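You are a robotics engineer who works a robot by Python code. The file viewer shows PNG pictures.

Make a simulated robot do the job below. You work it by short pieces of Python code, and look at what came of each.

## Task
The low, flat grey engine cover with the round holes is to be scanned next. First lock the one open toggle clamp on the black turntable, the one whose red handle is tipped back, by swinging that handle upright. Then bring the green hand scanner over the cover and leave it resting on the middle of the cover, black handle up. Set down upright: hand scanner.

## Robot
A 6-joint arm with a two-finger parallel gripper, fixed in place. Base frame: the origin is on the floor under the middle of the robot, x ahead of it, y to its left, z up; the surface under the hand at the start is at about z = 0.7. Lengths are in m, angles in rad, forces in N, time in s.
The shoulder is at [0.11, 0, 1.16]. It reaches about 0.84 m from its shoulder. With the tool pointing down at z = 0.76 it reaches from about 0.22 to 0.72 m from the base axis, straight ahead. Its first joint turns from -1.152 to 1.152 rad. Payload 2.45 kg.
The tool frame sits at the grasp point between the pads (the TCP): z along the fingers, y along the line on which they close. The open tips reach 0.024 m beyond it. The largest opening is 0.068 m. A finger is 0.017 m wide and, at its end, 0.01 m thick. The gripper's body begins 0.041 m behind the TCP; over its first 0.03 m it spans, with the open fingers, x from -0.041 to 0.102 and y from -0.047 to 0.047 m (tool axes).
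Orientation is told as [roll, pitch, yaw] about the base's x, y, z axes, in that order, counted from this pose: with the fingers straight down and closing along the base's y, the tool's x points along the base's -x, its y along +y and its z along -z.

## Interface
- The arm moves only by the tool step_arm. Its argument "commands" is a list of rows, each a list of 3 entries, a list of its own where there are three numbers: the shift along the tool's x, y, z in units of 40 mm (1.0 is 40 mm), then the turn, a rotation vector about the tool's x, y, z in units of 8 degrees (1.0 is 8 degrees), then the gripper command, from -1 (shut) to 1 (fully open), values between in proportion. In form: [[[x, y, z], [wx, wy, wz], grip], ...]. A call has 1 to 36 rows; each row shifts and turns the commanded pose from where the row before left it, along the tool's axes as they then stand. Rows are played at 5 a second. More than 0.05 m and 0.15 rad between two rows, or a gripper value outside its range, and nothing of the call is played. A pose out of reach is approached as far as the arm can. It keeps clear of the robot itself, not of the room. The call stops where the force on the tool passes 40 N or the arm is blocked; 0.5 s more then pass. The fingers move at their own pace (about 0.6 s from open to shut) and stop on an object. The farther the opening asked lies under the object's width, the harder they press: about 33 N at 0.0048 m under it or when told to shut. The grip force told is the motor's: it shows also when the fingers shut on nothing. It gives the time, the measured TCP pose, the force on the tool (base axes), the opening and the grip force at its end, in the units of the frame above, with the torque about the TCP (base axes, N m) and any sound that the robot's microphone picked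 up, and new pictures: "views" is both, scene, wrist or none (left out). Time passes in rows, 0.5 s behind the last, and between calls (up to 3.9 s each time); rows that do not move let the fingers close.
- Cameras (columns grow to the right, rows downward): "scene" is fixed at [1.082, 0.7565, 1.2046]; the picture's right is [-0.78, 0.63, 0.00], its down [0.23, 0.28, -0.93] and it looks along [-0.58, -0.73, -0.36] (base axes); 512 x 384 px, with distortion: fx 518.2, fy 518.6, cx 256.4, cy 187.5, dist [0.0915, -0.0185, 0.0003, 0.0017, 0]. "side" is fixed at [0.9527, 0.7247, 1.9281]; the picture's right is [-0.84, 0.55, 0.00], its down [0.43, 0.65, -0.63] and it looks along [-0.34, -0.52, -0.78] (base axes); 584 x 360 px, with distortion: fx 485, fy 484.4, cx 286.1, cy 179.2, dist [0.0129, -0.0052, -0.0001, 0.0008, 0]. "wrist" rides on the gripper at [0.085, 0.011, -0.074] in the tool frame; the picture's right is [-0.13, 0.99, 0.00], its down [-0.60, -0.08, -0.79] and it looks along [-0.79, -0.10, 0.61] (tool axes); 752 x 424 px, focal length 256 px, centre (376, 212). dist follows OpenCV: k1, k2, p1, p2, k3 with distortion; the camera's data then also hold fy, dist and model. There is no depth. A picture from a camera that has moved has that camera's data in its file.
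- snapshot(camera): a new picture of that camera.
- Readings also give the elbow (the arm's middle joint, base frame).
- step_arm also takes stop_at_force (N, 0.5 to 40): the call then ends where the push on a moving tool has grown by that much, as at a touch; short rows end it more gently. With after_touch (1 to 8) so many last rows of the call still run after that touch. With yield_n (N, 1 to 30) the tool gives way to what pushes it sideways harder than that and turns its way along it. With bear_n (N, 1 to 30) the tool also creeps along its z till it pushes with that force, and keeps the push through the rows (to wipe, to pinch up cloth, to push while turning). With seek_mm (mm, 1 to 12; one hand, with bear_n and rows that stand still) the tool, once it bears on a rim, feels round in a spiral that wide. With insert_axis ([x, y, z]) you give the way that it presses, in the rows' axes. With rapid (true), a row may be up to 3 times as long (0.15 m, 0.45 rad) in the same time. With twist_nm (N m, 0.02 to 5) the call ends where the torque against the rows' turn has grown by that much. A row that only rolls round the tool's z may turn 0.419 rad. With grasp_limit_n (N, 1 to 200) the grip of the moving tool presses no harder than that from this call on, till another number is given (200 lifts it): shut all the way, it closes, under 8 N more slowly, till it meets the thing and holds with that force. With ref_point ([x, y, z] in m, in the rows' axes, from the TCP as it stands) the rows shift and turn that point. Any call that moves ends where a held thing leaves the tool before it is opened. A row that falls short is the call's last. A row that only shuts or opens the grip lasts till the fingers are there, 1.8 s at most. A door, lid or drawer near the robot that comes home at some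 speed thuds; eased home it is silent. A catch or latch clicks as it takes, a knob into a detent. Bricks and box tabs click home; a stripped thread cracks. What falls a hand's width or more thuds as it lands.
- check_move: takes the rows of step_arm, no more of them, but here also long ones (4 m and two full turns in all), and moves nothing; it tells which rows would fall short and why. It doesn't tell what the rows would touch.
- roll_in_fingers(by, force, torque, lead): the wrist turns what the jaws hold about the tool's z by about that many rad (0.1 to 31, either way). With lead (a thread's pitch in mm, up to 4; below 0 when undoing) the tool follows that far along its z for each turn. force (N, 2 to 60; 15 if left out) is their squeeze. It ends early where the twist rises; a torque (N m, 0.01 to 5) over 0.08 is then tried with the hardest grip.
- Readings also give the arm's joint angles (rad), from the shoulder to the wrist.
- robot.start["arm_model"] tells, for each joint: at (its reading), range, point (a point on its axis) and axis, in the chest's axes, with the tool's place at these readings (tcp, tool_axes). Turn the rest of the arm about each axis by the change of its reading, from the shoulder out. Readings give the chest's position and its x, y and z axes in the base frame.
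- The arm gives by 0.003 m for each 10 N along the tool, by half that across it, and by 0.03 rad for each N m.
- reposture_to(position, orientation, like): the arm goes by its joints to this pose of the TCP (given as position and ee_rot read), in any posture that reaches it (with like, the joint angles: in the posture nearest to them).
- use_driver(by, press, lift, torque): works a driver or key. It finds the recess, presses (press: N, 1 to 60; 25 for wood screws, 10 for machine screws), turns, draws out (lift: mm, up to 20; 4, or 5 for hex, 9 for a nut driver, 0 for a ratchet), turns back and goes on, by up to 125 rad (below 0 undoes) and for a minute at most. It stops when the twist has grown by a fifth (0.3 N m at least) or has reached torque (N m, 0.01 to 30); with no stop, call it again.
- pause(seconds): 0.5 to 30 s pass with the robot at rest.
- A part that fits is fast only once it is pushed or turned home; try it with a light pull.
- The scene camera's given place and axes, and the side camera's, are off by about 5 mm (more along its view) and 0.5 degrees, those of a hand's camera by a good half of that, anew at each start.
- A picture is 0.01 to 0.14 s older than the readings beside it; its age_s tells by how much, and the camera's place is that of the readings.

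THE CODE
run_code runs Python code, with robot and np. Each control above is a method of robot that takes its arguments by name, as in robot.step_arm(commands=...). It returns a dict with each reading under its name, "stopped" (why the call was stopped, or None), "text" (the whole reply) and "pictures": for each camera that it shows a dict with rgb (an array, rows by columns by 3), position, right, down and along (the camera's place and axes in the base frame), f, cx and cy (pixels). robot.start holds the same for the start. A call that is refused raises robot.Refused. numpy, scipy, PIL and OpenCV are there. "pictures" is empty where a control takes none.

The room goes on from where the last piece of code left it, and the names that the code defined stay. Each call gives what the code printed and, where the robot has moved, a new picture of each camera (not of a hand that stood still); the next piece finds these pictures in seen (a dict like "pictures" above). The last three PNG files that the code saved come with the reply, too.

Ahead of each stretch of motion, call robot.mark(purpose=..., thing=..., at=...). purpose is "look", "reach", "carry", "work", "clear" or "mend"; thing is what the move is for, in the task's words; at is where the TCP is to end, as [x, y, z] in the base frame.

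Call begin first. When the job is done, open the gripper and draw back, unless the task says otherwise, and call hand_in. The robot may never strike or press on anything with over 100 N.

Request:
begin()

```text
The code runs in /workdir/runs/start0.
clock: 0.0
position: [0.3071, 0.3098, 1.0447]
ee_rot: [0.0, 0.001, 0.0]
wrist_force: [-0.9, 0.2, 0.0]
moment: [0.0, -0.01, 0.01]
grip_width: 0.068
grasp_force: 0.0
joint angles: [-1.002, 0.279, 0.0, 2.128, 0.0, 0.735, 1.002]
elbow: [0.1714, 0.0995, 1.4602]
chest position: [0.1096, 0.0004, 1.1594]
chest axes: [[1.0, -0.0002, 0.0], [0.0002, 1.0, 0.0], [0.0, 0.0, 1.0]]
at 0 s; pictures: scene, wrist, side
```

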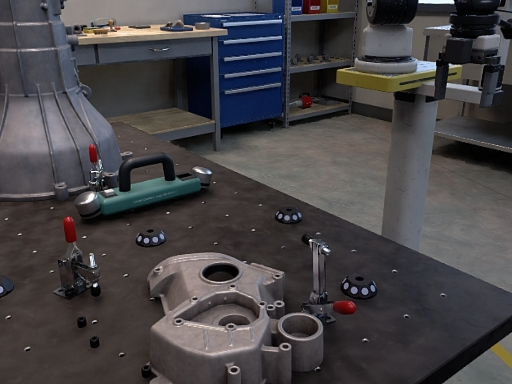

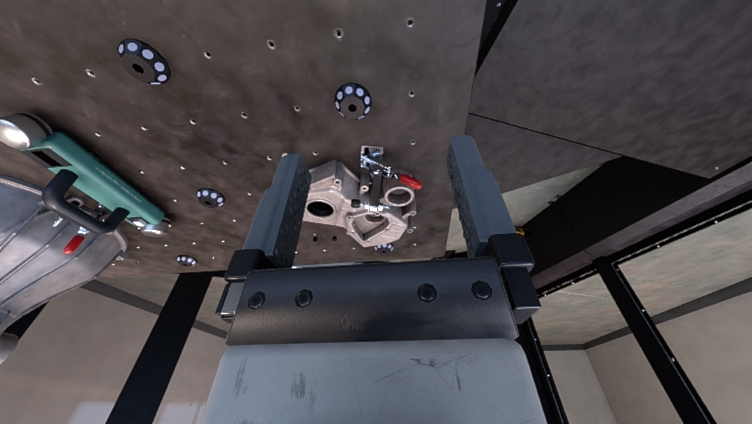

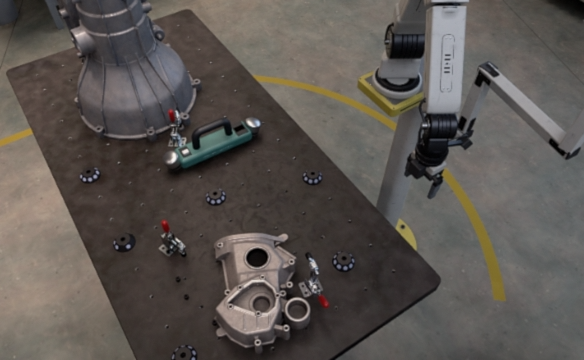

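```python
import cv2, json
from PIL import Image
s=robot.start
print({k:v for k,v in s.items() if k not in('pictures',)})
for k,p in s['pictures'].items():
    print(k,{a:b for a,b in p.items() if a!='rgb'},p['rgb'].shape)
def crop(p,x0,y0,x1,y1,sc,name):
    im=p['rgb'] if isinstance(p,dict) else p
    c=cv2.resize(im[y0:y1,x0:x1],None,fx=sc,fy=sc,interpolation=cv2.INTER_CUBIC)
    Image.fromarray(c).save(name)
P=s['pictures']
crop(P['scene'],270,215,390,345,8,'a.png')
crop(P['side'],270,235,360,335,10,'b.png')
crop(P['wrist'],320,130,440,260,8,'c.png')
```

```text
{'stopped': None, 'text': 'clock: 0.0\nposition: [0.3071, 0.3098, 1.0447]\nee_rot: [0.0, 0.001, 0.0]\nwrist_force: [-0.9, 0.2, 0.0]\nmoment: [0.0, -0.01, 0.01]\ngrip_width: 0.068\ngrasp_force: 0.0\njoint angles: [-1.002, 0.279, 0.0, 2.128, 0.0, 0.735, 1.002]\nelbow: [0.1714, 0.0995, 1.4602]\nchest position: [0.1096, 0.0004, 1.1594]\nchest axes: [[1.0, -0.0002, 0.0], [0.0002, 1.0, 0.0], [0.0, 0.0, 1.0]]', 'clock': 0.0, 'position': [0.3071, 0.3098, 1.0447], 'ee_rot': [0.0, 0.001, 0.0], 'wrist_force': [-0.9, 0.2, 0.0], 'moment': [0.0, -0.01, 0.01], 'grip_width': 0.068, 'grasp_force': 0.0, 'joint angles': [-1.002, 0.279, 0.0, 2.128, 0.0, 0.735, 1.002], 'elbow': [0.1714, 0.0995, 1.4602], 'chest position': [0.1096, 0.0004, 1.1594], 'chest axes': [[1.0, -0.0002, 0.0], [0.0002, 1.0, 0.0], [0.0, 0.0, 1.0]], 'arm_model': {'at': [-1.00147, 0.27908, 0.0, 2.12668, 0.00035, 0.73531, 1.00112], 'range': [[-1.11701, 1.11701], [-0.31416, 2.70526], [0.0, 0.0], [0.03491, 2.56563], [-2.86234, 2.86234], [-2.00713, 2.00713], [-3.00197, 3.00197]], 'point': [[0.0, 0.0, -0.118], [0.0, 0.0, 0.0], [0.0141, 0.0221, 0.0914], [0.0619, 0.0967, 0.2966], [0.1131, 0.1767, 0.2345], [0.1975, 0.3086, 0.0614], [0.1975, 0.3086, -0.0046]], 'axis':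 [[0.0, 0.0, -1.0], [-0.8423, 0.5391, 0.0], [0.0, 0.0, 0.0], [-0.8423, 0.5391, 0.0], [0.3618, 0.5653, -0.7413], [-0.8421, 0.5393, 0.0003], [0.0, 0.0005, -1.0]], 'slides': [False, False, False, False, False, False, False], 'tcp': [0.1975, 0.3087, -0.1156], 'tool_axes': [[-1.0, 0.0, 0.0], [0.0, 1.0, 0.0005], [0.0, 0.0005, -1.0]]}}
scene {'position': array([1.082 , 0.7565, 1.2046]), 'right': array([-0.7798,  0.6261,  0.    ]), 'down': array([ 0.2265,  0.2821, -0.9322]), 'along': array([-0.5836, -0.7269, -0.3618]), 'f': 518.2, 'cx': 256.4, 'cy': 187.5, 'fy': 518.6, 'dist': array([ 0.0915, -0.0185,  0.0003,  0.0017,  0.    ]), 'model': 'radial', 'age_s': 0.062} (384, 512, 3)
wrist {'position': array([0.223 , 0.3196, 1.1184]), 'right': array([0.1301, 0.9915, 0.0012]), 'down': array([ 0.6045, -0.0801,  0.7926]), 'along': array([ 0.7859, -0.1024, -0.6099]), 'f': 255.6, 'cx': 376.0, 'cy': 212.0, 'age_s': 0.039} (424, 752, 3)
side {'position': array([0.9527, 0.7247, 1.9281]), 'right': array([-0.837 ,  0.5472,  0.    ]), 'down': array([ 0.4269,  0.6529, -0.6257]), 'along': array([-0.3424, -0.5237, -0.7801]), 'f': 485.0, 'cx': 286.1, 'cy': 179.2, 'fy': 484.4, 'dist': array([ 0.0129, -0.0052, -0.0001,  0.0008,  0.    ]), 'model': 'radial', 'age_s': 0.116} (360, 584, 3)
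at 0 s; pictures: a.png, b.png, c.png
```

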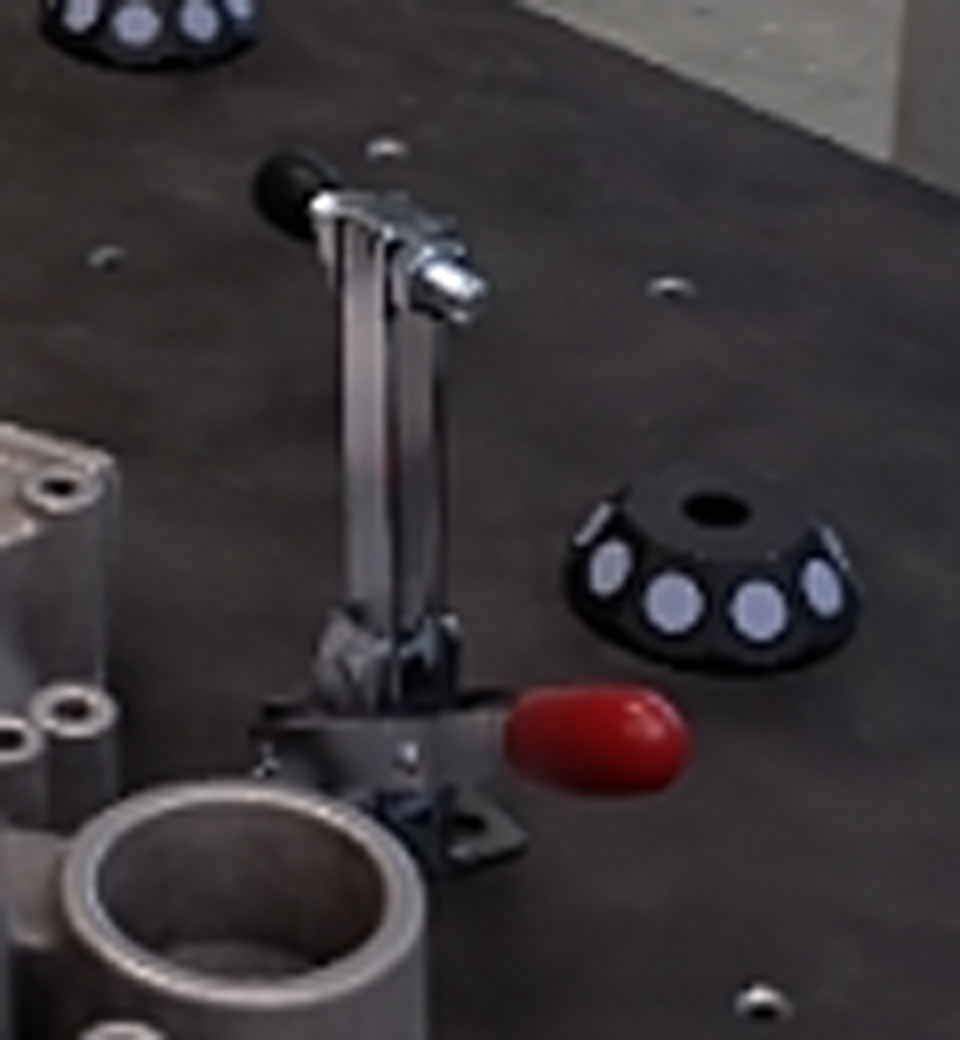

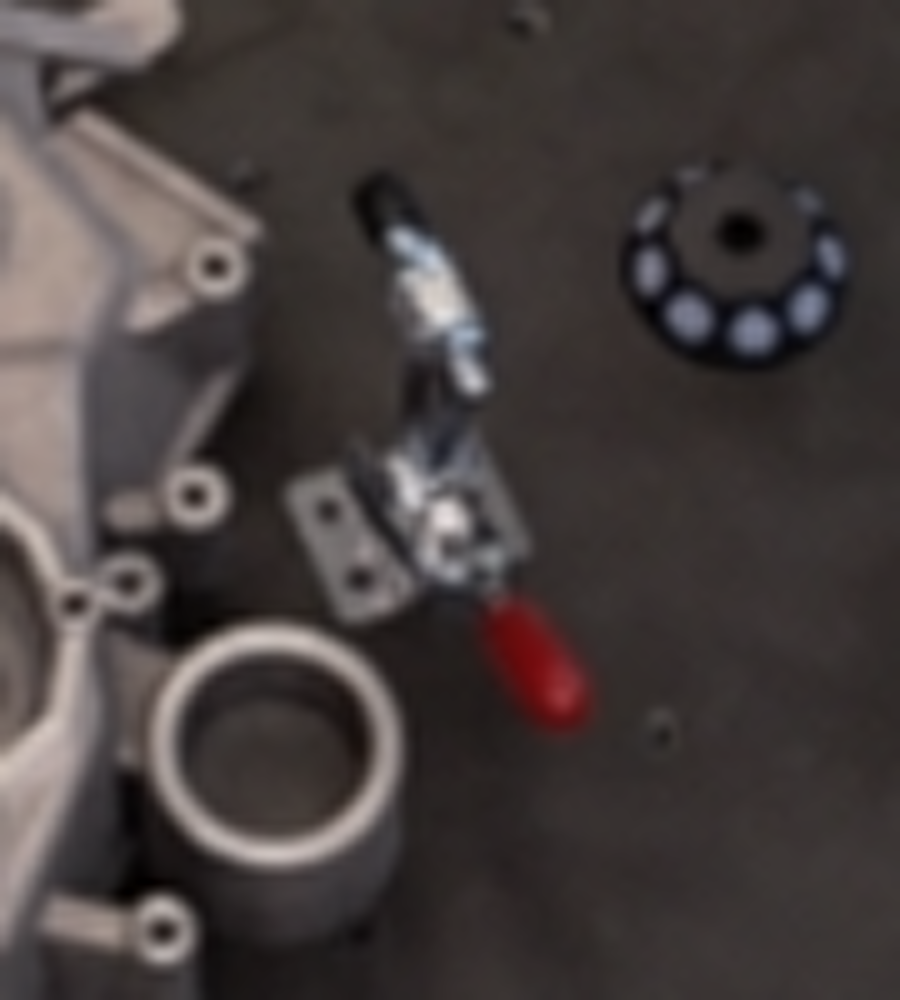

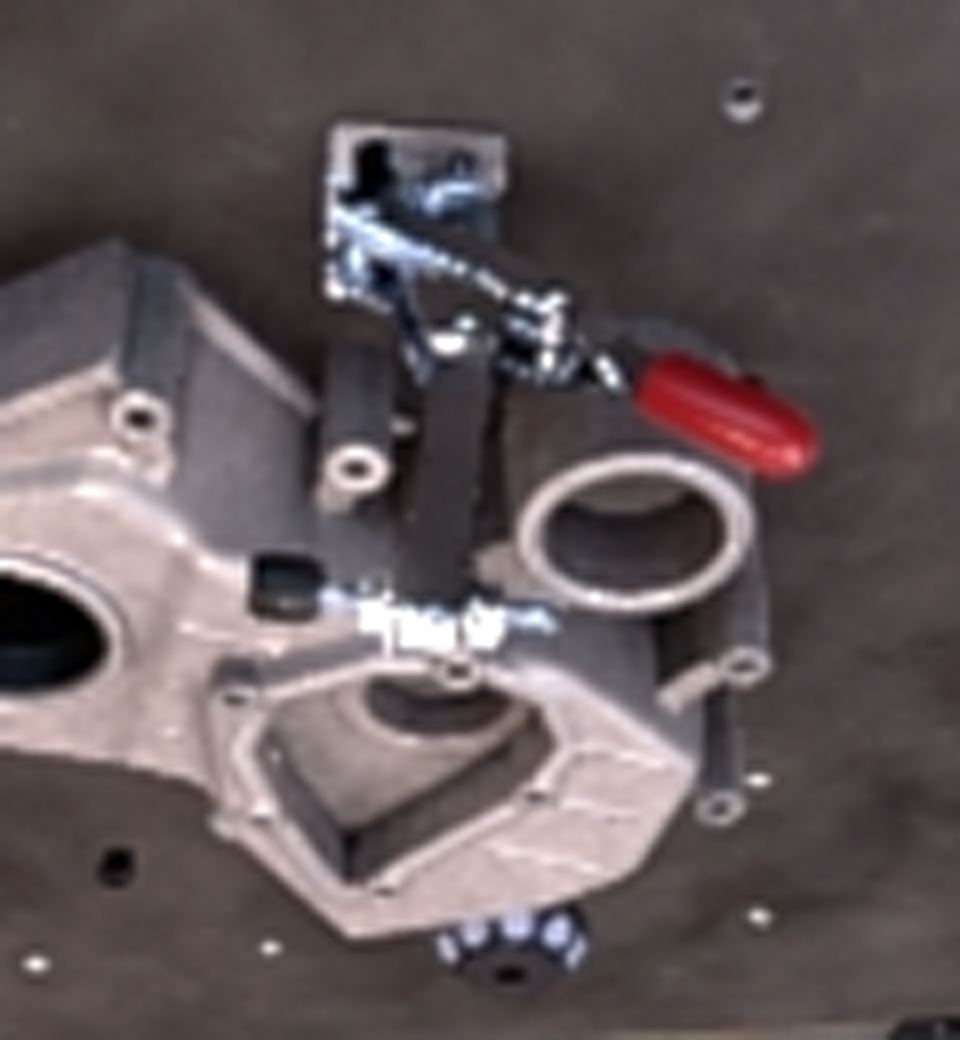

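```python
def ray(p,u,v):
    K=np.array([[p['f'],0,p['cx']],[0,p.get('fy',p['f']),p['cy']],[0,0,1.]])
    d=np.array(p.get('dist',np.zeros(5)),float)
    n=cv2.undistortPoints(np.array([[[u,v]]],float),K,d)[0,0]
    r=n[0]*np.array(p['right'])+n[1]*np.array(p['down'])+np.array(p['along'])
    return np.array(p['position'],float),r/np.linalg.norm(r)
def proj(p,X):
    X=np.atleast_2d(np.array(X,float))-np.array(p['position'])
    c=np.stack([X@p['right'],X@p['down'],X@p['along']],1)
    K=np.array([[p['f'],0,p['cx']],[0,p.get('fy',p['f']),p['cy']],[0,0,1.]])
    d=np.array(p.get('dist',np.zeros(5)),float)
    return cv2.projectPoints(c,np.zeros(3),np.zeros(3),K,d)[0][:,0]
def tri(*obs):
    A=np.zeros((3,3));b=np.zeros(3);R=[]
    for p,u,v in obs:
        o,r=ray(p,u,v);M=np.eye(3)-np.outer(r,r);A+=M;b+=M@o;R.append((o,M))
    X=np.linalg.solve(A,b)
    return X.round(4),[round(float(np.linalg.norm(M@(X-o))),4) for o,M in R]
def onz(p,u,v,z):
    o,r=ray(p,u,v);return (o+r*(z-o[2])/r[2]).round(4)
crop(P['scene'],40,205,130,310,9,'a.png')
crop(P['scene'],60,130,230,235,6,'b.png')
crop(P['side'],150,95,280,185,8,'c.png')
def cc(x0,y0,sc): return lambda u,v:(x0+(u+.5)/sc-.5,y0+(v+.5)/sc-.5)
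sa=cc(270,215,8);sb=cc(270,235,10);sc_=cc(320,130,8)
S,D,W=P['scene'],P['side'],P['wrist']
print('red mid',tri((S,*sa(597,738)),(D,*sb(537,662)),(W,*sc_(725,413))))
print('red tip',tri((S,*sa(665,740)),(D,*sb(568,705)),(W,*sc_(805,450))))
print('rubber',tri((S,*sa(295,192)),(D,*sb(385,205)),(W,*sc_(285,585))))
print('ring',tri((S,*sa(243,893)),(D,*sb(276,743)),(W,*sc_(636,532))))
print('target top',tri((S,*sa(717,509)),(D,*sb(740,231)),(W,352.5,107.5)))
print('boss',tri((S,*sa(60,487)),(D,*sb(215,266)),(W,*sc_(140,416))))
print('boss2',tri((S,*sa(72,709)),(D,*sb(197,496)),(W,*sc_(356,468))))
print('hole',tri((S,*sa(763,1005)),(D,*sb(662,730)),(W,*sc_(742,100))))
```

```text
red mid (array([0.5828, 0.3361, 0.7722]), [0.0007, 0.0038, 0.0032])
red tip (array([0.5864, 0.3539, 0.7832]), [0.0011, 0.0044, 0.0033])
rubber (array([0.5618, 0.2346, 0.8335]), [0.0006, 0.0042, 0.0046])
ring (array([0.6457, 0.3115, 0.7533]), [0.0004, 0.0041, 0.0038])
target top (array([0.4449, 0.2485, 0.7267]), [0.0014, 0.005, 0.0037])
boss (array([0.5833, 0.1894, 0.7547]), [0.0005, 0.0044, 0.004])
boss2 (array([0.6219, 0.2384, 0.7427]), [0.0002, 0.0038, 0.0037])
hole (array([0.5444, 0.3471, 0.7038]), [0.0013, 0.0041, 0.0029])
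at 0 s; pictures: a.png, b.png, c.png
```

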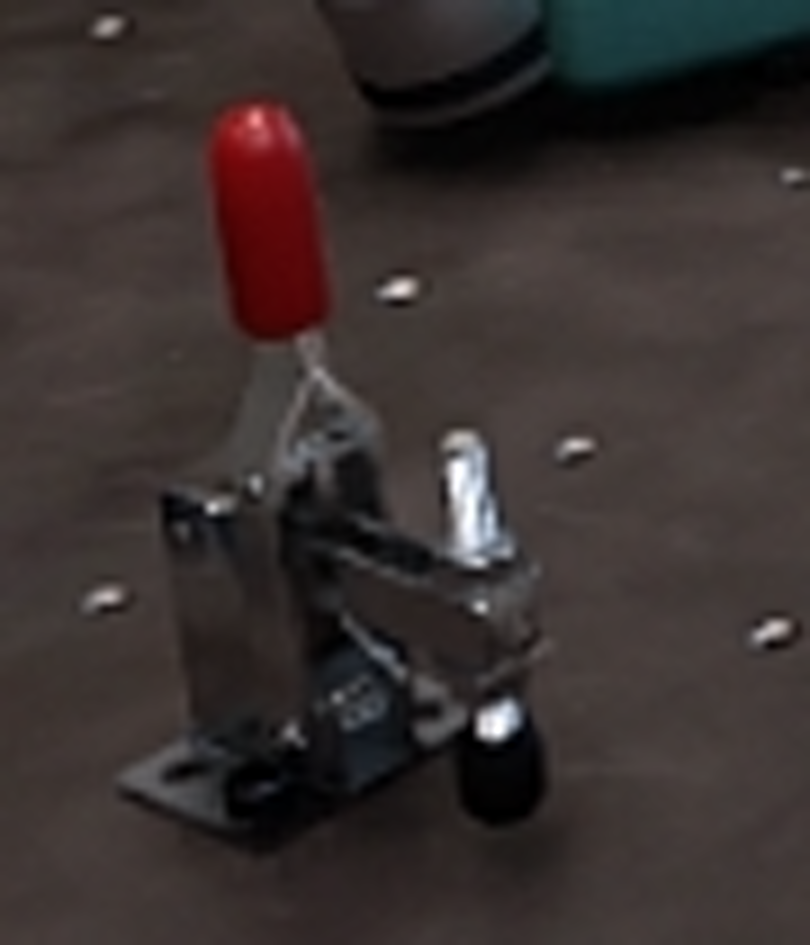

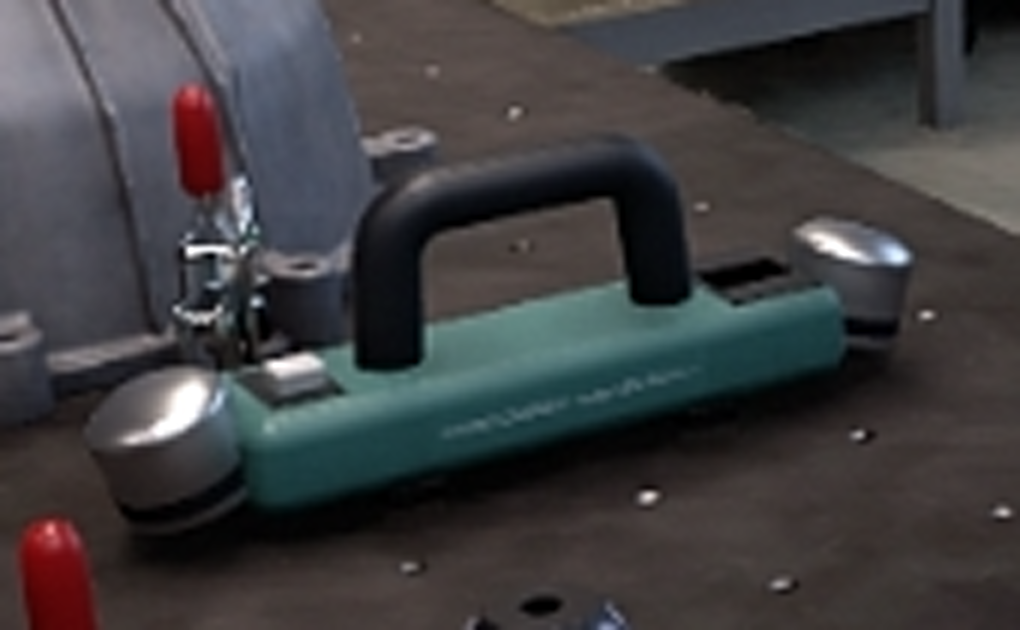

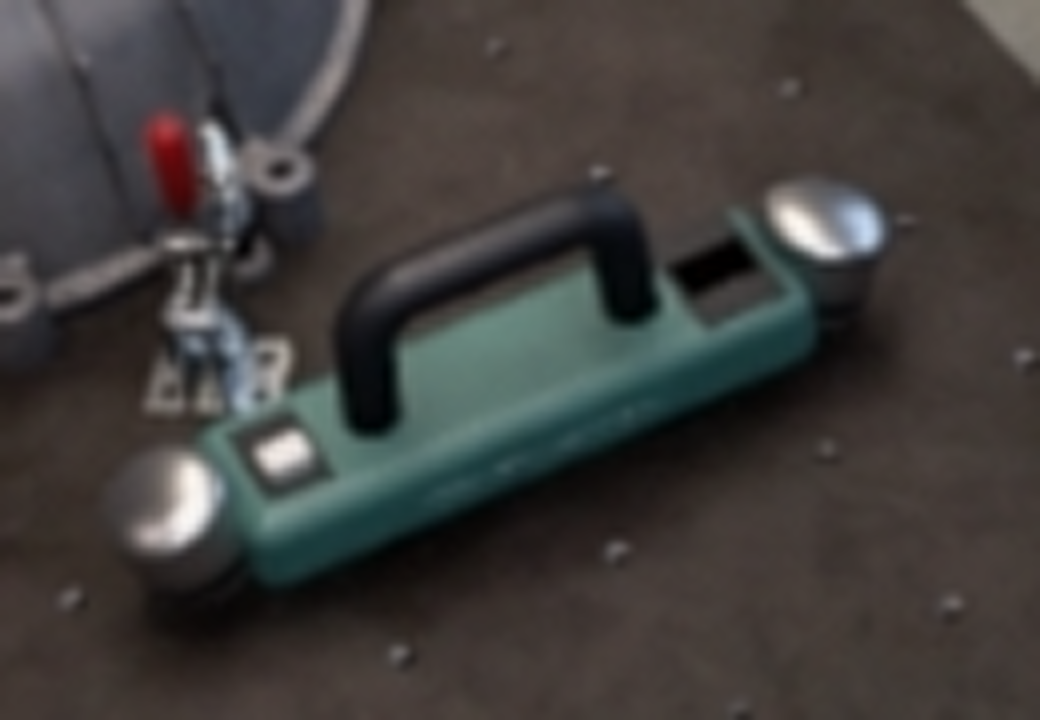

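```python
crop(S,0,110,512,384,3,'a.png')
crop(D,0,60,460,360,3,'b.png')
crop(W,0,0,500,300,3,'c.png')
```

```text
at 0 s; pictures: a.png, b.png, c.png
```

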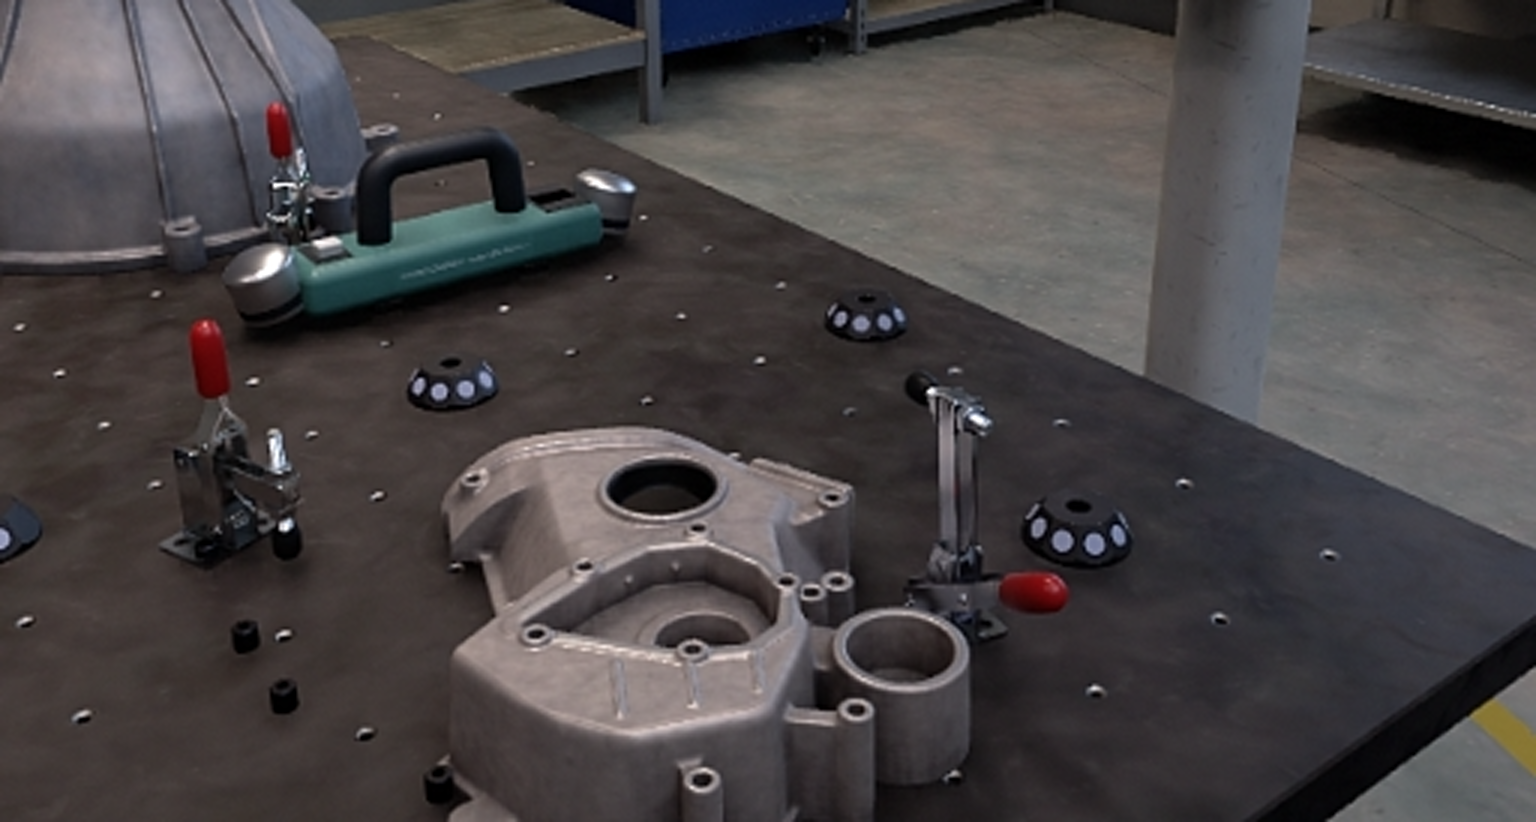

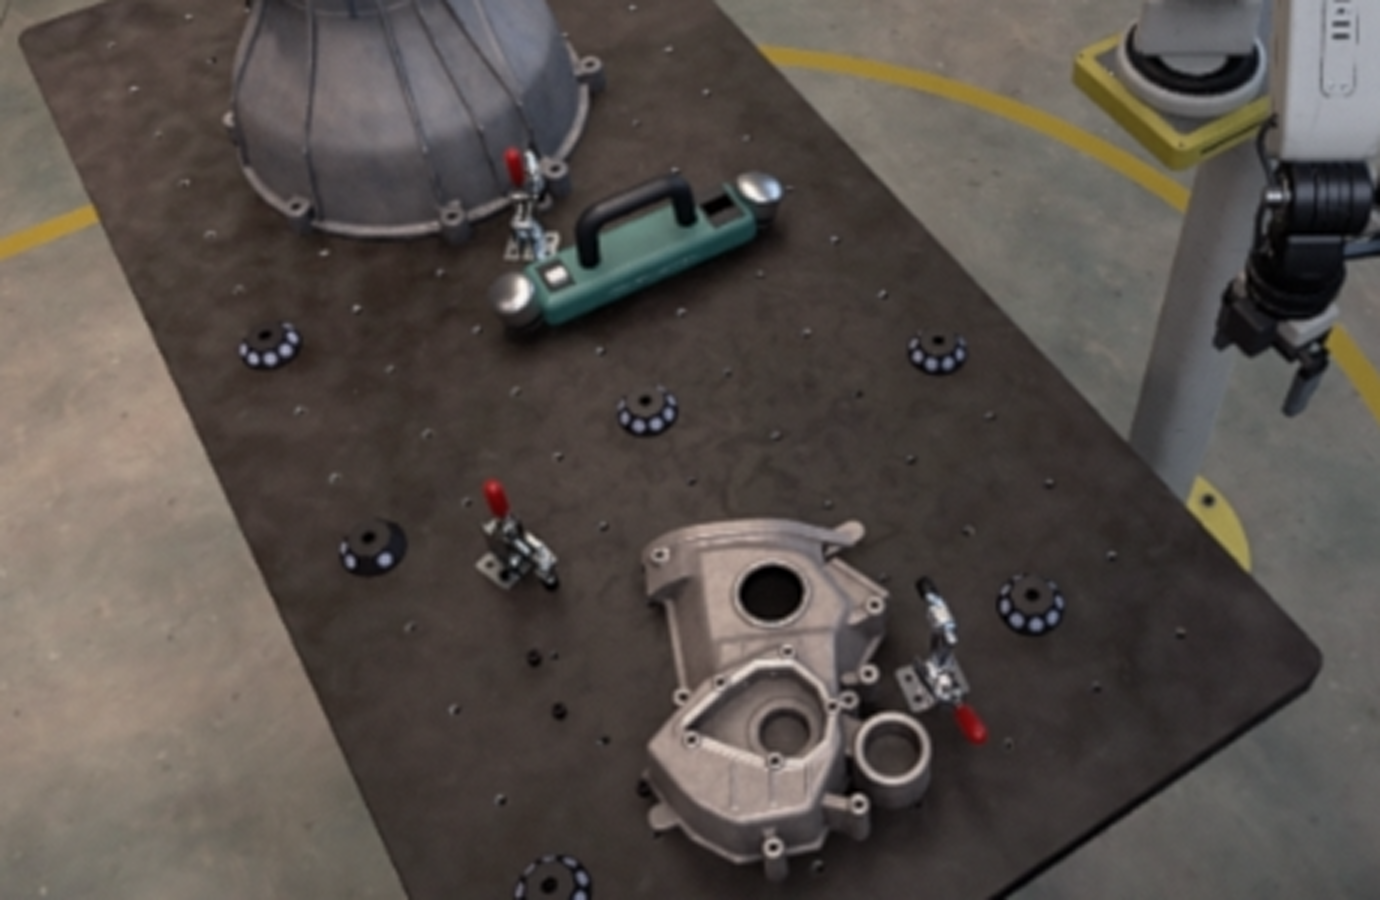

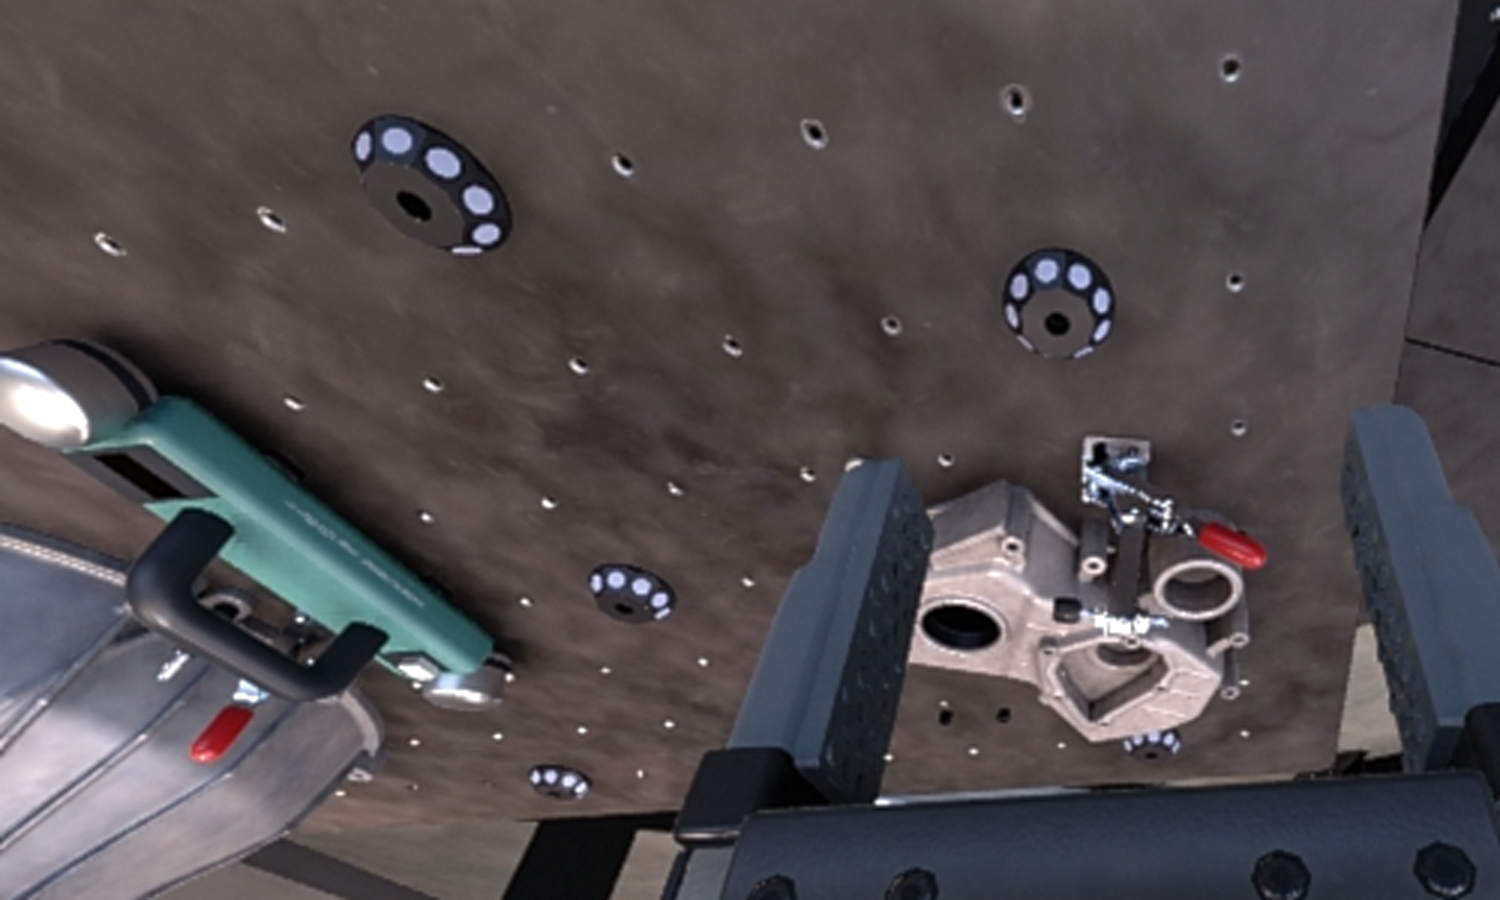

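```python
fs=cc(0,110,3);fd=cc(0,60,3);fw=cc(0,0,3)
hs=[(1329,555),(1184,484),(1062,424),(955,372),(781,286),(708,248),(643,217),(1220,620),(850,412),(760,361),(682,317),(611,278),(1096,691),(647,401),(572,352),(504,309),(386,344),(953,777),(456,568),(378,496),(312,435),(253,382),(156,294),(365,734),(284,635),(155,485),(104,426),(60,374),(20,328),(82,716),(26,622)]
hd=[(1181,633),(1112,555),(1049,483),(990,415),(883,294),(835,240),(1097,687),(968,531),(911,459),(859,394),(807,331),(760,273),(1009,744),(776,435),(728,373),(682,312),(600,350),(692,481),(818,866),(604,526),(559,457),(517,391),(477,329),(604,740),(467,502),(428,433),(391,369),(357,309),(501,800),(455,709),(411,626),(334,478),(299,410)]
hw=[(1231,68),(1015,100),(814,133),(623,164),(271,219),(110,244),(1235,281),(891,325),(732,346),(579,366),(433,384),(294,403),(1238,427),(946,460),(808,474),(675,488),(548,502),(426,516),(748,581),(526,601),(703,661),(605,670),(669,723),(582,730),(498,736),(415,742),(1245,682),(1245,734),(1061,745),(973,751)]
for nm,p,f,h in(('S',S,fs,hs),('D',D,fd,hd),('W',W,fw,hw)):
    print(nm)
    for q in h: print(q,onz(p,*f(*q),0.702)[:2])
```

```text
S
(1329, 555) [0.3407 0.3479]
(1184, 484) [0.3406 0.2475]
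(1062, 424) [0.3402 0.1478]
(955, 372) [0.3405 0.047 ]
(781, 286) [ 0.339  -0.1548]
(708, 248) [ 0.3355 -0.26  ]
(643, 217) [ 0.3362 -0.3591]
(1220, 620) [0.4429 0.3484]
(850, 412) [0.441  0.0459]
(760, 361) [ 0.4397 -0.0556]
(682, 317) [ 0.4385 -0.1555]
(611, 278) [ 0.4385 -0.2565]
(1096, 691) [0.5424 0.347 ]
(647, 401) [ 0.5408 -0.0552]
(572, 352) [ 0.5394 -0.1555]
(504, 309) [ 0.5393 -0.2566]
(386, 344) [ 0.6404 -0.2554]
(953, 777) [0.6438 0.3469]
(456, 568) [0.7426 0.0463]
(378, 496) [ 0.7421 -0.0553]
(312, 435) [ 0.7413 -0.1556]
(253, 382) [ 0.7412 -0.2564]
(156, 294) [ 0.7402 -0.4579]
(365, 734) [0.8442 0.1461]
(284, 635) [0.8429 0.0448]
(155, 485) [ 0.8426 -0.1559]
(104, 426) [ 0.8422 -0.2554]
(60, 374) [ 0.8413 -0.3553]
(20, 328) [ 0.8408 -0.4563]
(82, 716) [0.9439 0.0446]
(26, 622) [ 0.9431 -0.0549]
D
(1181, 633) [0.3429 0.3427]
(1112, 555) [0.343  0.2417]
(1049, 483) [0.3424 0.1415]
(990, 415) [0.3415 0.0399]
(883, 294) [ 0.3415 -0.1616]
(835, 240) [ 0.3418 -0.261 ]
(1097, 687) [0.4436 0.3427]
(968, 531) [0.4443 0.1429]
(911, 459) [0.4424 0.0409]
(859, 394) [ 0.4412 -0.0583]
(807, 331) [ 0.4413 -0.1623]
(760, 273) [ 0.4406 -0.2643]
(1009, 744) [0.544  0.3429]
(776, 435) [ 0.5424 -0.0606]
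(728, 373) [ 0.5432 -0.1588]
(682, 312) [ 0.5428 -0.2615]
(600, 350) [ 0.6436 -0.2624]
(692, 481) [ 0.6432 -0.058 ]
(818, 866) [0.7442 0.342 ]
(604, 526) [ 0.7421 -0.0588]
(559, 457) [ 0.7429 -0.1585]
(517, 391) [ 0.7427 -0.2602]
(477, 329) [ 0.743 -0.363]
(604, 740) [0.8441 0.1423]
(467, 502) [ 0.8439 -0.1591]
(428, 433) [ 0.8432 -0.2603]
(391, 369) [ 0.8432 -0.3615]
(357, 309) [ 0.8425 -0.4626]
(501, 800) [0.9439 0.1428]
(455, 709) [0.9432 0.0419]
(411, 626) [ 0.9442 -0.059 ]
(334, 478) [ 0.9447 -0.2596]
(299, 410) [ 0.9446 -0.3622]
W
(1231, 68) [0.3463 0.3505]
(1015, 100) [0.3457 0.2504]
(814, 133) [0.3463 0.1514]
(623, 164) [0.3469 0.0518]
(271, 219) [ 0.347  -0.1466]
(110, 244) [ 0.3471 -0.2446]
(1235, 281) [0.4458 0.3502]
(891, 325) [0.446  0.1511]
(732, 346) [0.4465 0.0521]
(579, 366) [ 0.4469 -0.0474]
(433, 384) [ 0.4465 -0.1462]
(294, 403) [ 0.4474 -0.2455]
(1238, 427) [0.5447 0.3501]
(946, 460) [0.546  0.1513]
(808, 474) [0.5453 0.0521]
(675, 488) [ 0.5451 -0.0474]
(548, 502) [ 0.5454 -0.1463]
(426, 516) [ 0.5462 -0.2454]
(748, 581) [ 0.6448 -0.0475]
(526, 601) [ 0.644  -0.2448]
(703, 661) [ 0.7437 -0.1465]
(605, 670) [ 0.7451 -0.2461]
(669, 723) [ 0.8421 -0.244 ]
(582, 730) [ 0.8431 -0.3434]
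(498, 736) [ 0.8427 -0.4408]
(415, 742) [ 0.8425 -0.5394]
(1245, 682) [0.8448 0.3513]
(1245, 734) [0.9439 0.3502]
(1061, 745) [0.9411 0.1512]
(973, 751) [0.9413 0.0523]
at 0 s; pictures: none, as the robot has not moved
```

```python
from scipy.optimize import least_squares
from scipy.spatial.transform import Rotation as Rot
def adj(p,d):
    R=Rot.from_rotvec(d[3:6]).as_matrix();q=dict(p)
    B=np.stack([p['right'],p['down'],p['along']],1);U,_,Vt=np.linalg.svd(B);B=R@U@Vt
    q['position']=np.array(p['position'])+d[:3]
    q['right'],q['down'],q['along']=B.T
    return q
obs=[]
for i,(p,f,h) in enumerate(((S,fs,hs),(D,fd,hd),(W,fw,hw))):
    uv=np.array([f(*q) for q in h]);g=np.array([np.round((onz(p,*q,0.702)[:2]-[0.344,0.048])/0.1) for q in uv])
    obs.append((uv,g))
pts=[[sa(243,893),sb(276,743),sc_(636,532)],[sa(717,509),sb(740,231),fw(1057,323)],[sa(60,487),sb(215,266),sc_(140,416)],[sa(72,709),sb(197,496),sc_(356,468)],
 [fs(866,299),fd(938,340),fw(414,206)],[fs(451,362),fd(645,400),fw(623,609)],[fs(855,709),fd(858,803),fw(1238,639)],[fs(701,779),fd(772,848),fw(1230,692)],[fs(787,581),fd(832,706),sc_(457,670)],[fs(697,528),fd(787,651),sc_(237,695)]]
def res(x):
    cams=[adj(p,x[6*i:6*i+6]) for i,p in enumerate((S,D,W))]
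    x0,y0,z0,th=x[18:22];r=[]
    for c,(uv,g) in zip(cams,obs):
        X=np.c_[x0+0.1*(g[:,0]*np.cos(th)-g[:,1]*np.sin(th)),y0+0.1*(g[:,0]*np.sin(th)+g[:,1]*np.cos(th)),np.full(len(g),z0)]
        r.append(((proj(c,X)-uv)/0.5).ravel())
    for j,q in enumerate(pts):
        for c,u in zip(cams,q): r.append((proj(c,x[22+3*j:25+3*j])[0]-u)/0.3)
    for i,k in enumerate((1,1,0.55)):
        r.append(x[6*i:6*i+3]/(0.004*k));r.append(x[6*i+3:6*i+6]/(0.006*k))
    return np.concatenate(r)
x0=np.r_[np.zeros(18),0.344,0.048,0.702,0,np.concatenate([tri(*[(c,*u) for c,u in zip((S,D,W),q)])[0] for q in pts])]
o=least_squares(res,x0,x_scale=0.01);x=o.x
print(x[:18].reshape(3,6).round(4),x[18:22].round(4),np.sqrt(np.mean(o.fun**2)))
print(x[22:].reshape(-1,3).round(4))
dS,dD,dW=x[:6],x[6:12],x[12:18]
S1,D1,W1=adj(S,dS),adj(D,dD),adj(W,dW);ZT=x[20]
print('red mid',tri((S1,*sa(597,738)),(D1,*sb(537,662)),(W1,*sc_(725,413))))
print('rubber',tri((S1,*sa(295,192)),(D1,*sb(385,205)),(W1,*sc_(285,585))))
print('spindle end',tri((S1,*sa(468,298)),(D1,*sb(478,388)),(W1,*sc_(555,620))))
for q in [(285,487),(348,625),(530,552)]: print('base D',onz(D1,*sb(*q),ZT+0.003))
for q in [(333,125),(507,135),(326,298)]: print('base W',onz(W1,*sc_(*q),ZT+0.003))
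crop(D,145,210,200,270,16,'a.png')
crop(S,290,265,365,330,14,'b.png')
crop(W,350,138,430,220,13,'c.png')
```

```text
[[-0.0008  0.0022 -0.0033  0.0001 -0.0025  0.0047]
 [-0.0019 -0.002   0.0011  0.0068 -0.0043  0.0003]
 [ 0.0008 -0.      0.0007 -0.0008 -0.0005 -0.0025]] [ 3.480e-01  4.940e-02  7.001e-01 -5.000e-04] 0.4396632139400908
[[ 0.6496  0.3135  0.7501]
 [ 0.4479  0.2493  0.7215]
 [ 0.5868  0.1907  0.7509]
 [ 0.6257  0.2399  0.7392]
 [ 0.3453 -0.0505  0.7218]
 [ 0.6446 -0.1505  0.7218]
 [ 0.7025  0.3405  0.7588]
 [ 0.78    0.3325  0.7571]
 [ 0.6767  0.2612  0.7715]
 [ 0.6823  0.1959  0.7708]]
red mid (array([0.5867, 0.3381, 0.769 ]), [0.0002, 0.0002, 0.0001])
rubber (array([0.5654, 0.236 , 0.8301]), [0.0006, 0.0004, 0.0009])
spindle end (array([0.5779, 0.2943, 0.8362]), [0.0006, 0.001, 0.0012])
base D [0.5939 0.2366 0.7031]
base D [0.6024 0.2795 0.7031]
base D [0.5488 0.2891 0.7031]
base W [0.5399 0.2477 0.7031]
base W [0.5487 0.2903 0.7031]
base W [0.5962 0.2355 0.7031]
at 0 s; pictures: a.png, b.png, c.png
```

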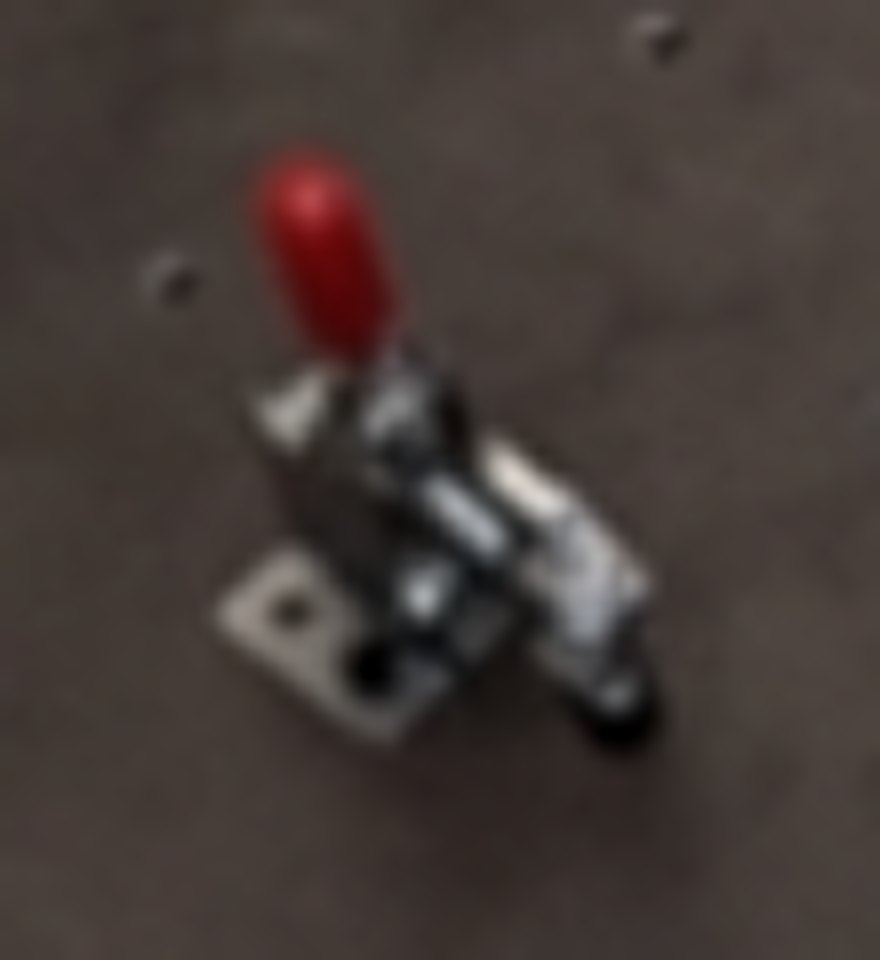

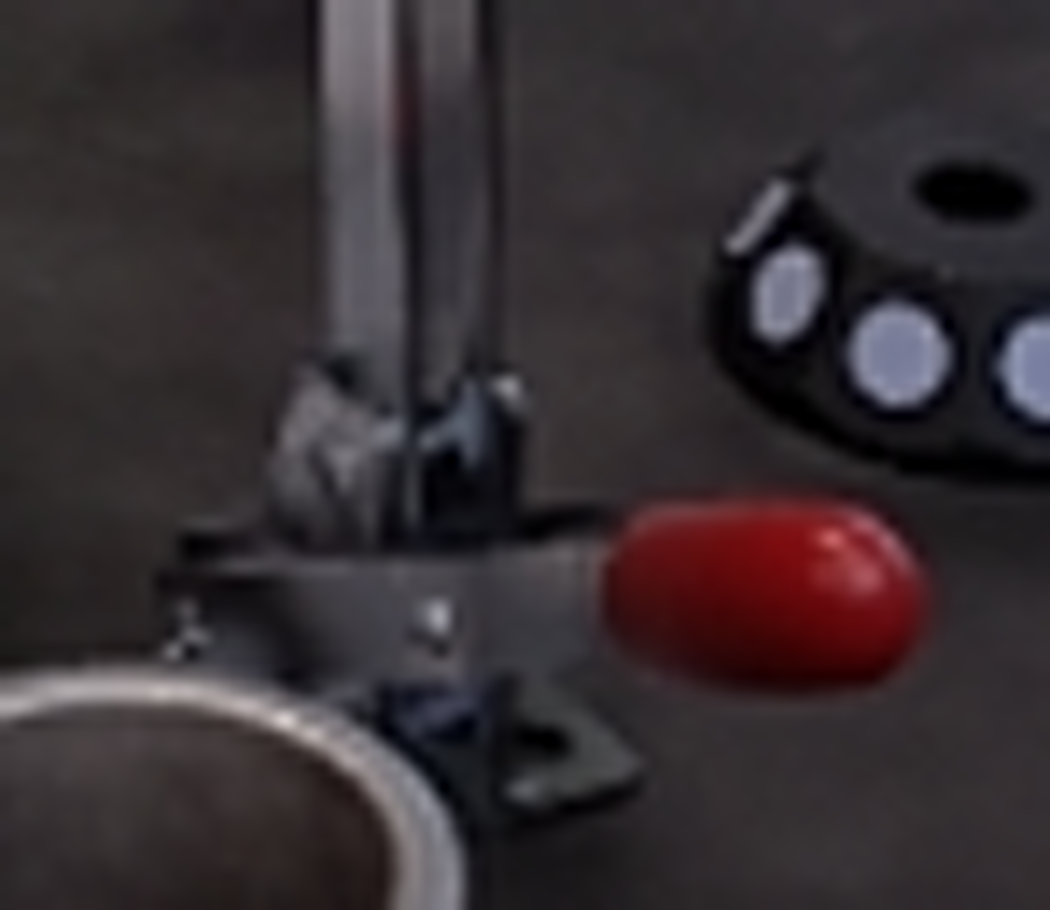

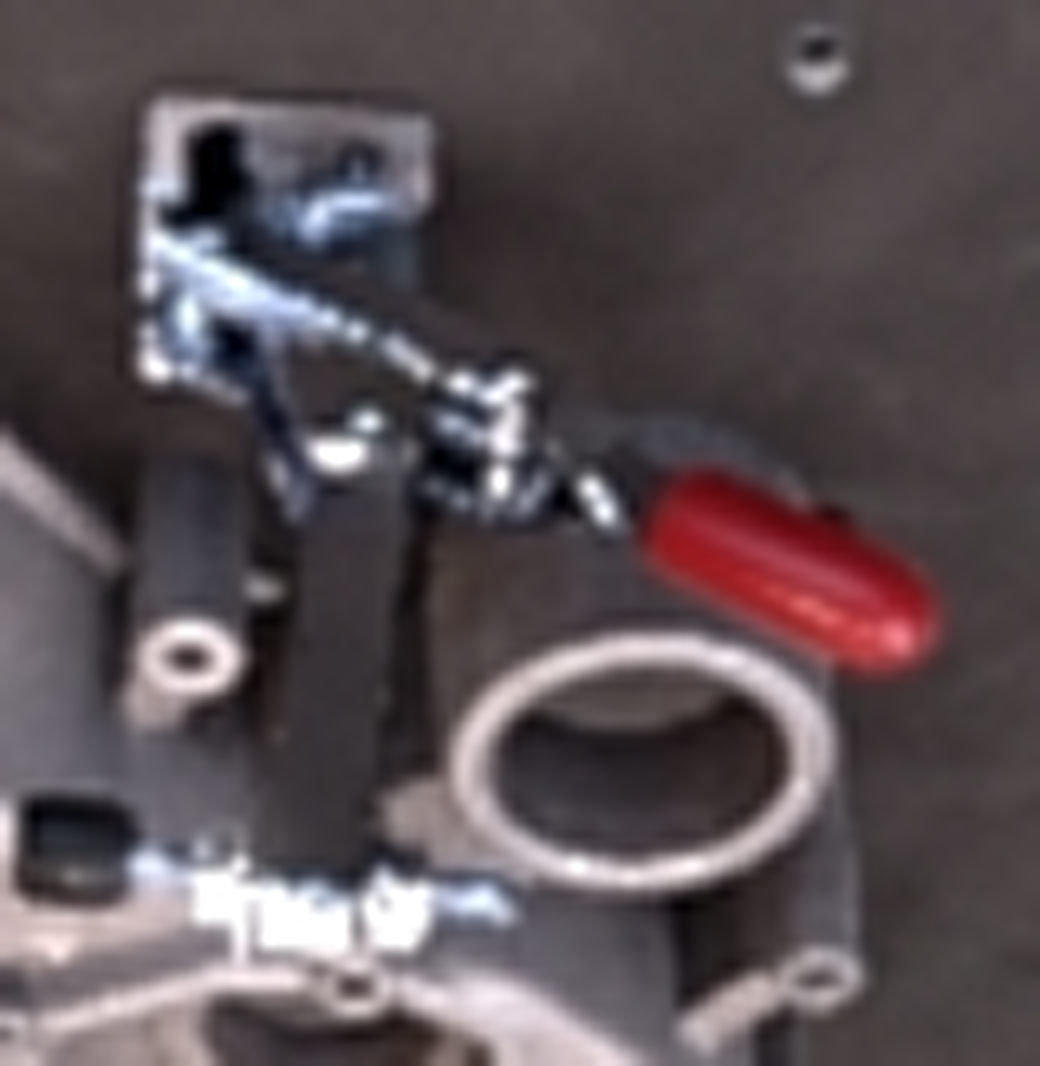

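```python
def rect(p,O,e1,e2,r1,r2,res=0.00025,grid=0.01):
    a=np.arange(r1[0],r1[1],res);b=np.arange(r2[1],r2[0],-res)
    A,B=np.meshgrid(a,b);X=np.array(O)+A[...,None]*np.array(e1)+B[...,None]*np.array(e2)
    uv=proj(p,X.reshape(-1,3)).reshape(*A.shape,2).astype(np.float32)
    im=cv2.remap(p['rgb'],uv[...,0],uv[...,1],cv2.INTER_CUBIC)
    im=(255*(im/255.)**0.7).astype(np.uint8)
    ov=im.copy()
    for g in np.arange(np.ceil(r1[0]/grid),r1[1]/grid):
        u=int((g*grid-r1[0])/res);cv2.line(ov,(u,0),(u,im.shape[0]),(0,255,0),1)
    for g in np.arange(np.ceil(r2[0]/grid),r2[1]/grid):
        v=int((r2[1]-g*grid)/res);cv2.line(ov,(0,v),(im.shape[1],v),(0,255,0),1)
    im=cv2.addWeighted(im,0.82,ov,0.18,0)
    for g in np.arange(np.ceil(r1[0]/grid),r1[1]/grid):
        u=int((g*grid-r1[0])/res);cv2.putText(im,str(int(round(g*grid*1000))),(u-10,12),0,0.38,(255,255,0),1)
    for g in np.arange(np.ceil(r2[0]/grid),r2[1]/grid):
        v=int((r2[1]-g*grid)/res);cv2.putText(im,str(int(round(g*grid*1000))),(0,v+4),0,0.38,(255,255,0),1)
    return im
def save(im,n): Image.fromarray(im).save(n)
C0=np.array([0.5713,0.2634,0.70]);ang=np.radians(11.7)
eb=np.array([np.sin(ang),np.cos(ang),0]);en=np.array([np.cos(ang),-np.sin(ang),0]);ez=np.array([0,0,1.])
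save(np.hstack([rect(W1,C0,eb,ez,(-0.05,0.12),(-0.01,0.17)),rect(S1,C0+0.011*en,eb,ez,(-0.05,0.12),(-0.01,0.17))]),'a.png')
f1=cc(145,210,16);f2=cc(40,205,9)
cs=[onz(D1,*f1(*q),0.703) for q in [(292,545),(215,615),(385,745)]];print(cs)
print([onz(S1,*f2(*q),0.703) for q in [(115,778),(255,842),(470,725)]])
print('locked red',tri((S1,*f2(270,220)),(D1,*f1(328,255))))
f3=cc(60,130,6);f4=cc(150,95,8)
print('locked red2',tri((S1,*f3(199,140)),(D1,*f4(172,163)),(W1,*fw(221,734))))
print('locked rubber',tri((S1,*f2(503,775)),(D1,*f1(618,712))))
```

```text
[array([ 0.8533, -0.0834,  0.703 ]), array([ 0.871 , -0.0775,  0.703 ]), array([ 0.8565, -0.0362,  0.703 ])]
[array([ 0.8704, -0.0774,  0.703 ]), array([ 0.8577, -0.0384,  0.703 ]), array([ 0.8109, -0.0523,  0.703 ])]
locked red (array([ 0.8339, -0.0565,  0.8185]), [0.0, 0.0])
locked red2 (array([ 0.6388, -0.4384,  0.8193]), [0.0005, 0.0006, 0.0002])
locked rubber (array([ 0.8197, -0.0121,  0.715 ]), [0.0003, 0.0003])
at 0 s; pictures: a.png
```

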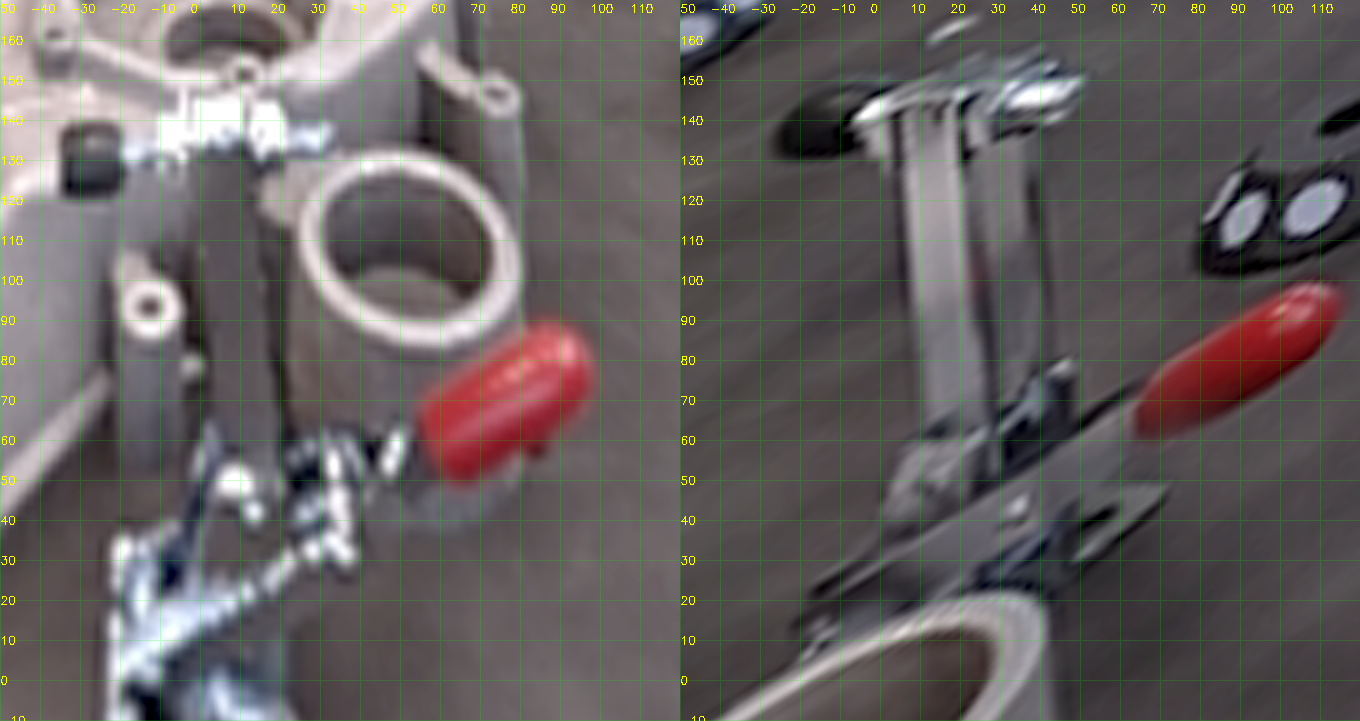

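```python
b2=np.array([0.8339-0.8197,-0.0565+0.0121,0]);b2/=np.linalg.norm(b2);print(b2)
b2=np.array([0.871-0.8565,-0.0775+0.0362,0]);b2/=np.linalg.norm(b2);print(b2)
b2=np.array([0.315,-0.949,0]);n2=np.array([0.949,0.315,0])
C2=np.array([0.864,-0.0572,0.70])-0.0278*n2
print(C2,(np.array([0.8339,-0.0565,0.8185])-C2)@np.array([b2,n2,ez]).T,(np.array([0.8197,-0.0121,0.715])-C2)@np.array([b2,n2,ez]).T)
print((np.array([0.5867,0.3381,0.769])-C0)@np.array([eb,en,ez]).T)
save(np.hstack([rect(S1,C2+0.011*n2,b2,ez,(-0.08,0.06),(-0.01,0.16)),rect(D1,C2+0.011*n2,b2,ez,(-0.08,0.06),(-0.01,0.16))]),'a.png')
ex=np.array([1.,0,0]);ey=np.array([0,1.,0])
save(rect(D1,[0,0,0.765],ex,ey,(0.52,0.86),(0.03,0.39),res=0.00035,grid=0.02),'b.png')
crop(S,135,240,335,384,6,'c.png')
```

```text
[ 0.30462005 -0.95247395  0.        ]
[ 0.33126614 -0.94353736  0.        ]
[ 0.8376178 -0.065957   0.7      ] [-0.0101458  -0.00054924  0.1185    ] [-5.67544e-02 -3.90372e-05  1.50000e-02]
[ 7.62708683e-02 -6.81796796e-05  6.90000000e-02]
at 0 s; pictures: a.png, b.png, c.png
```

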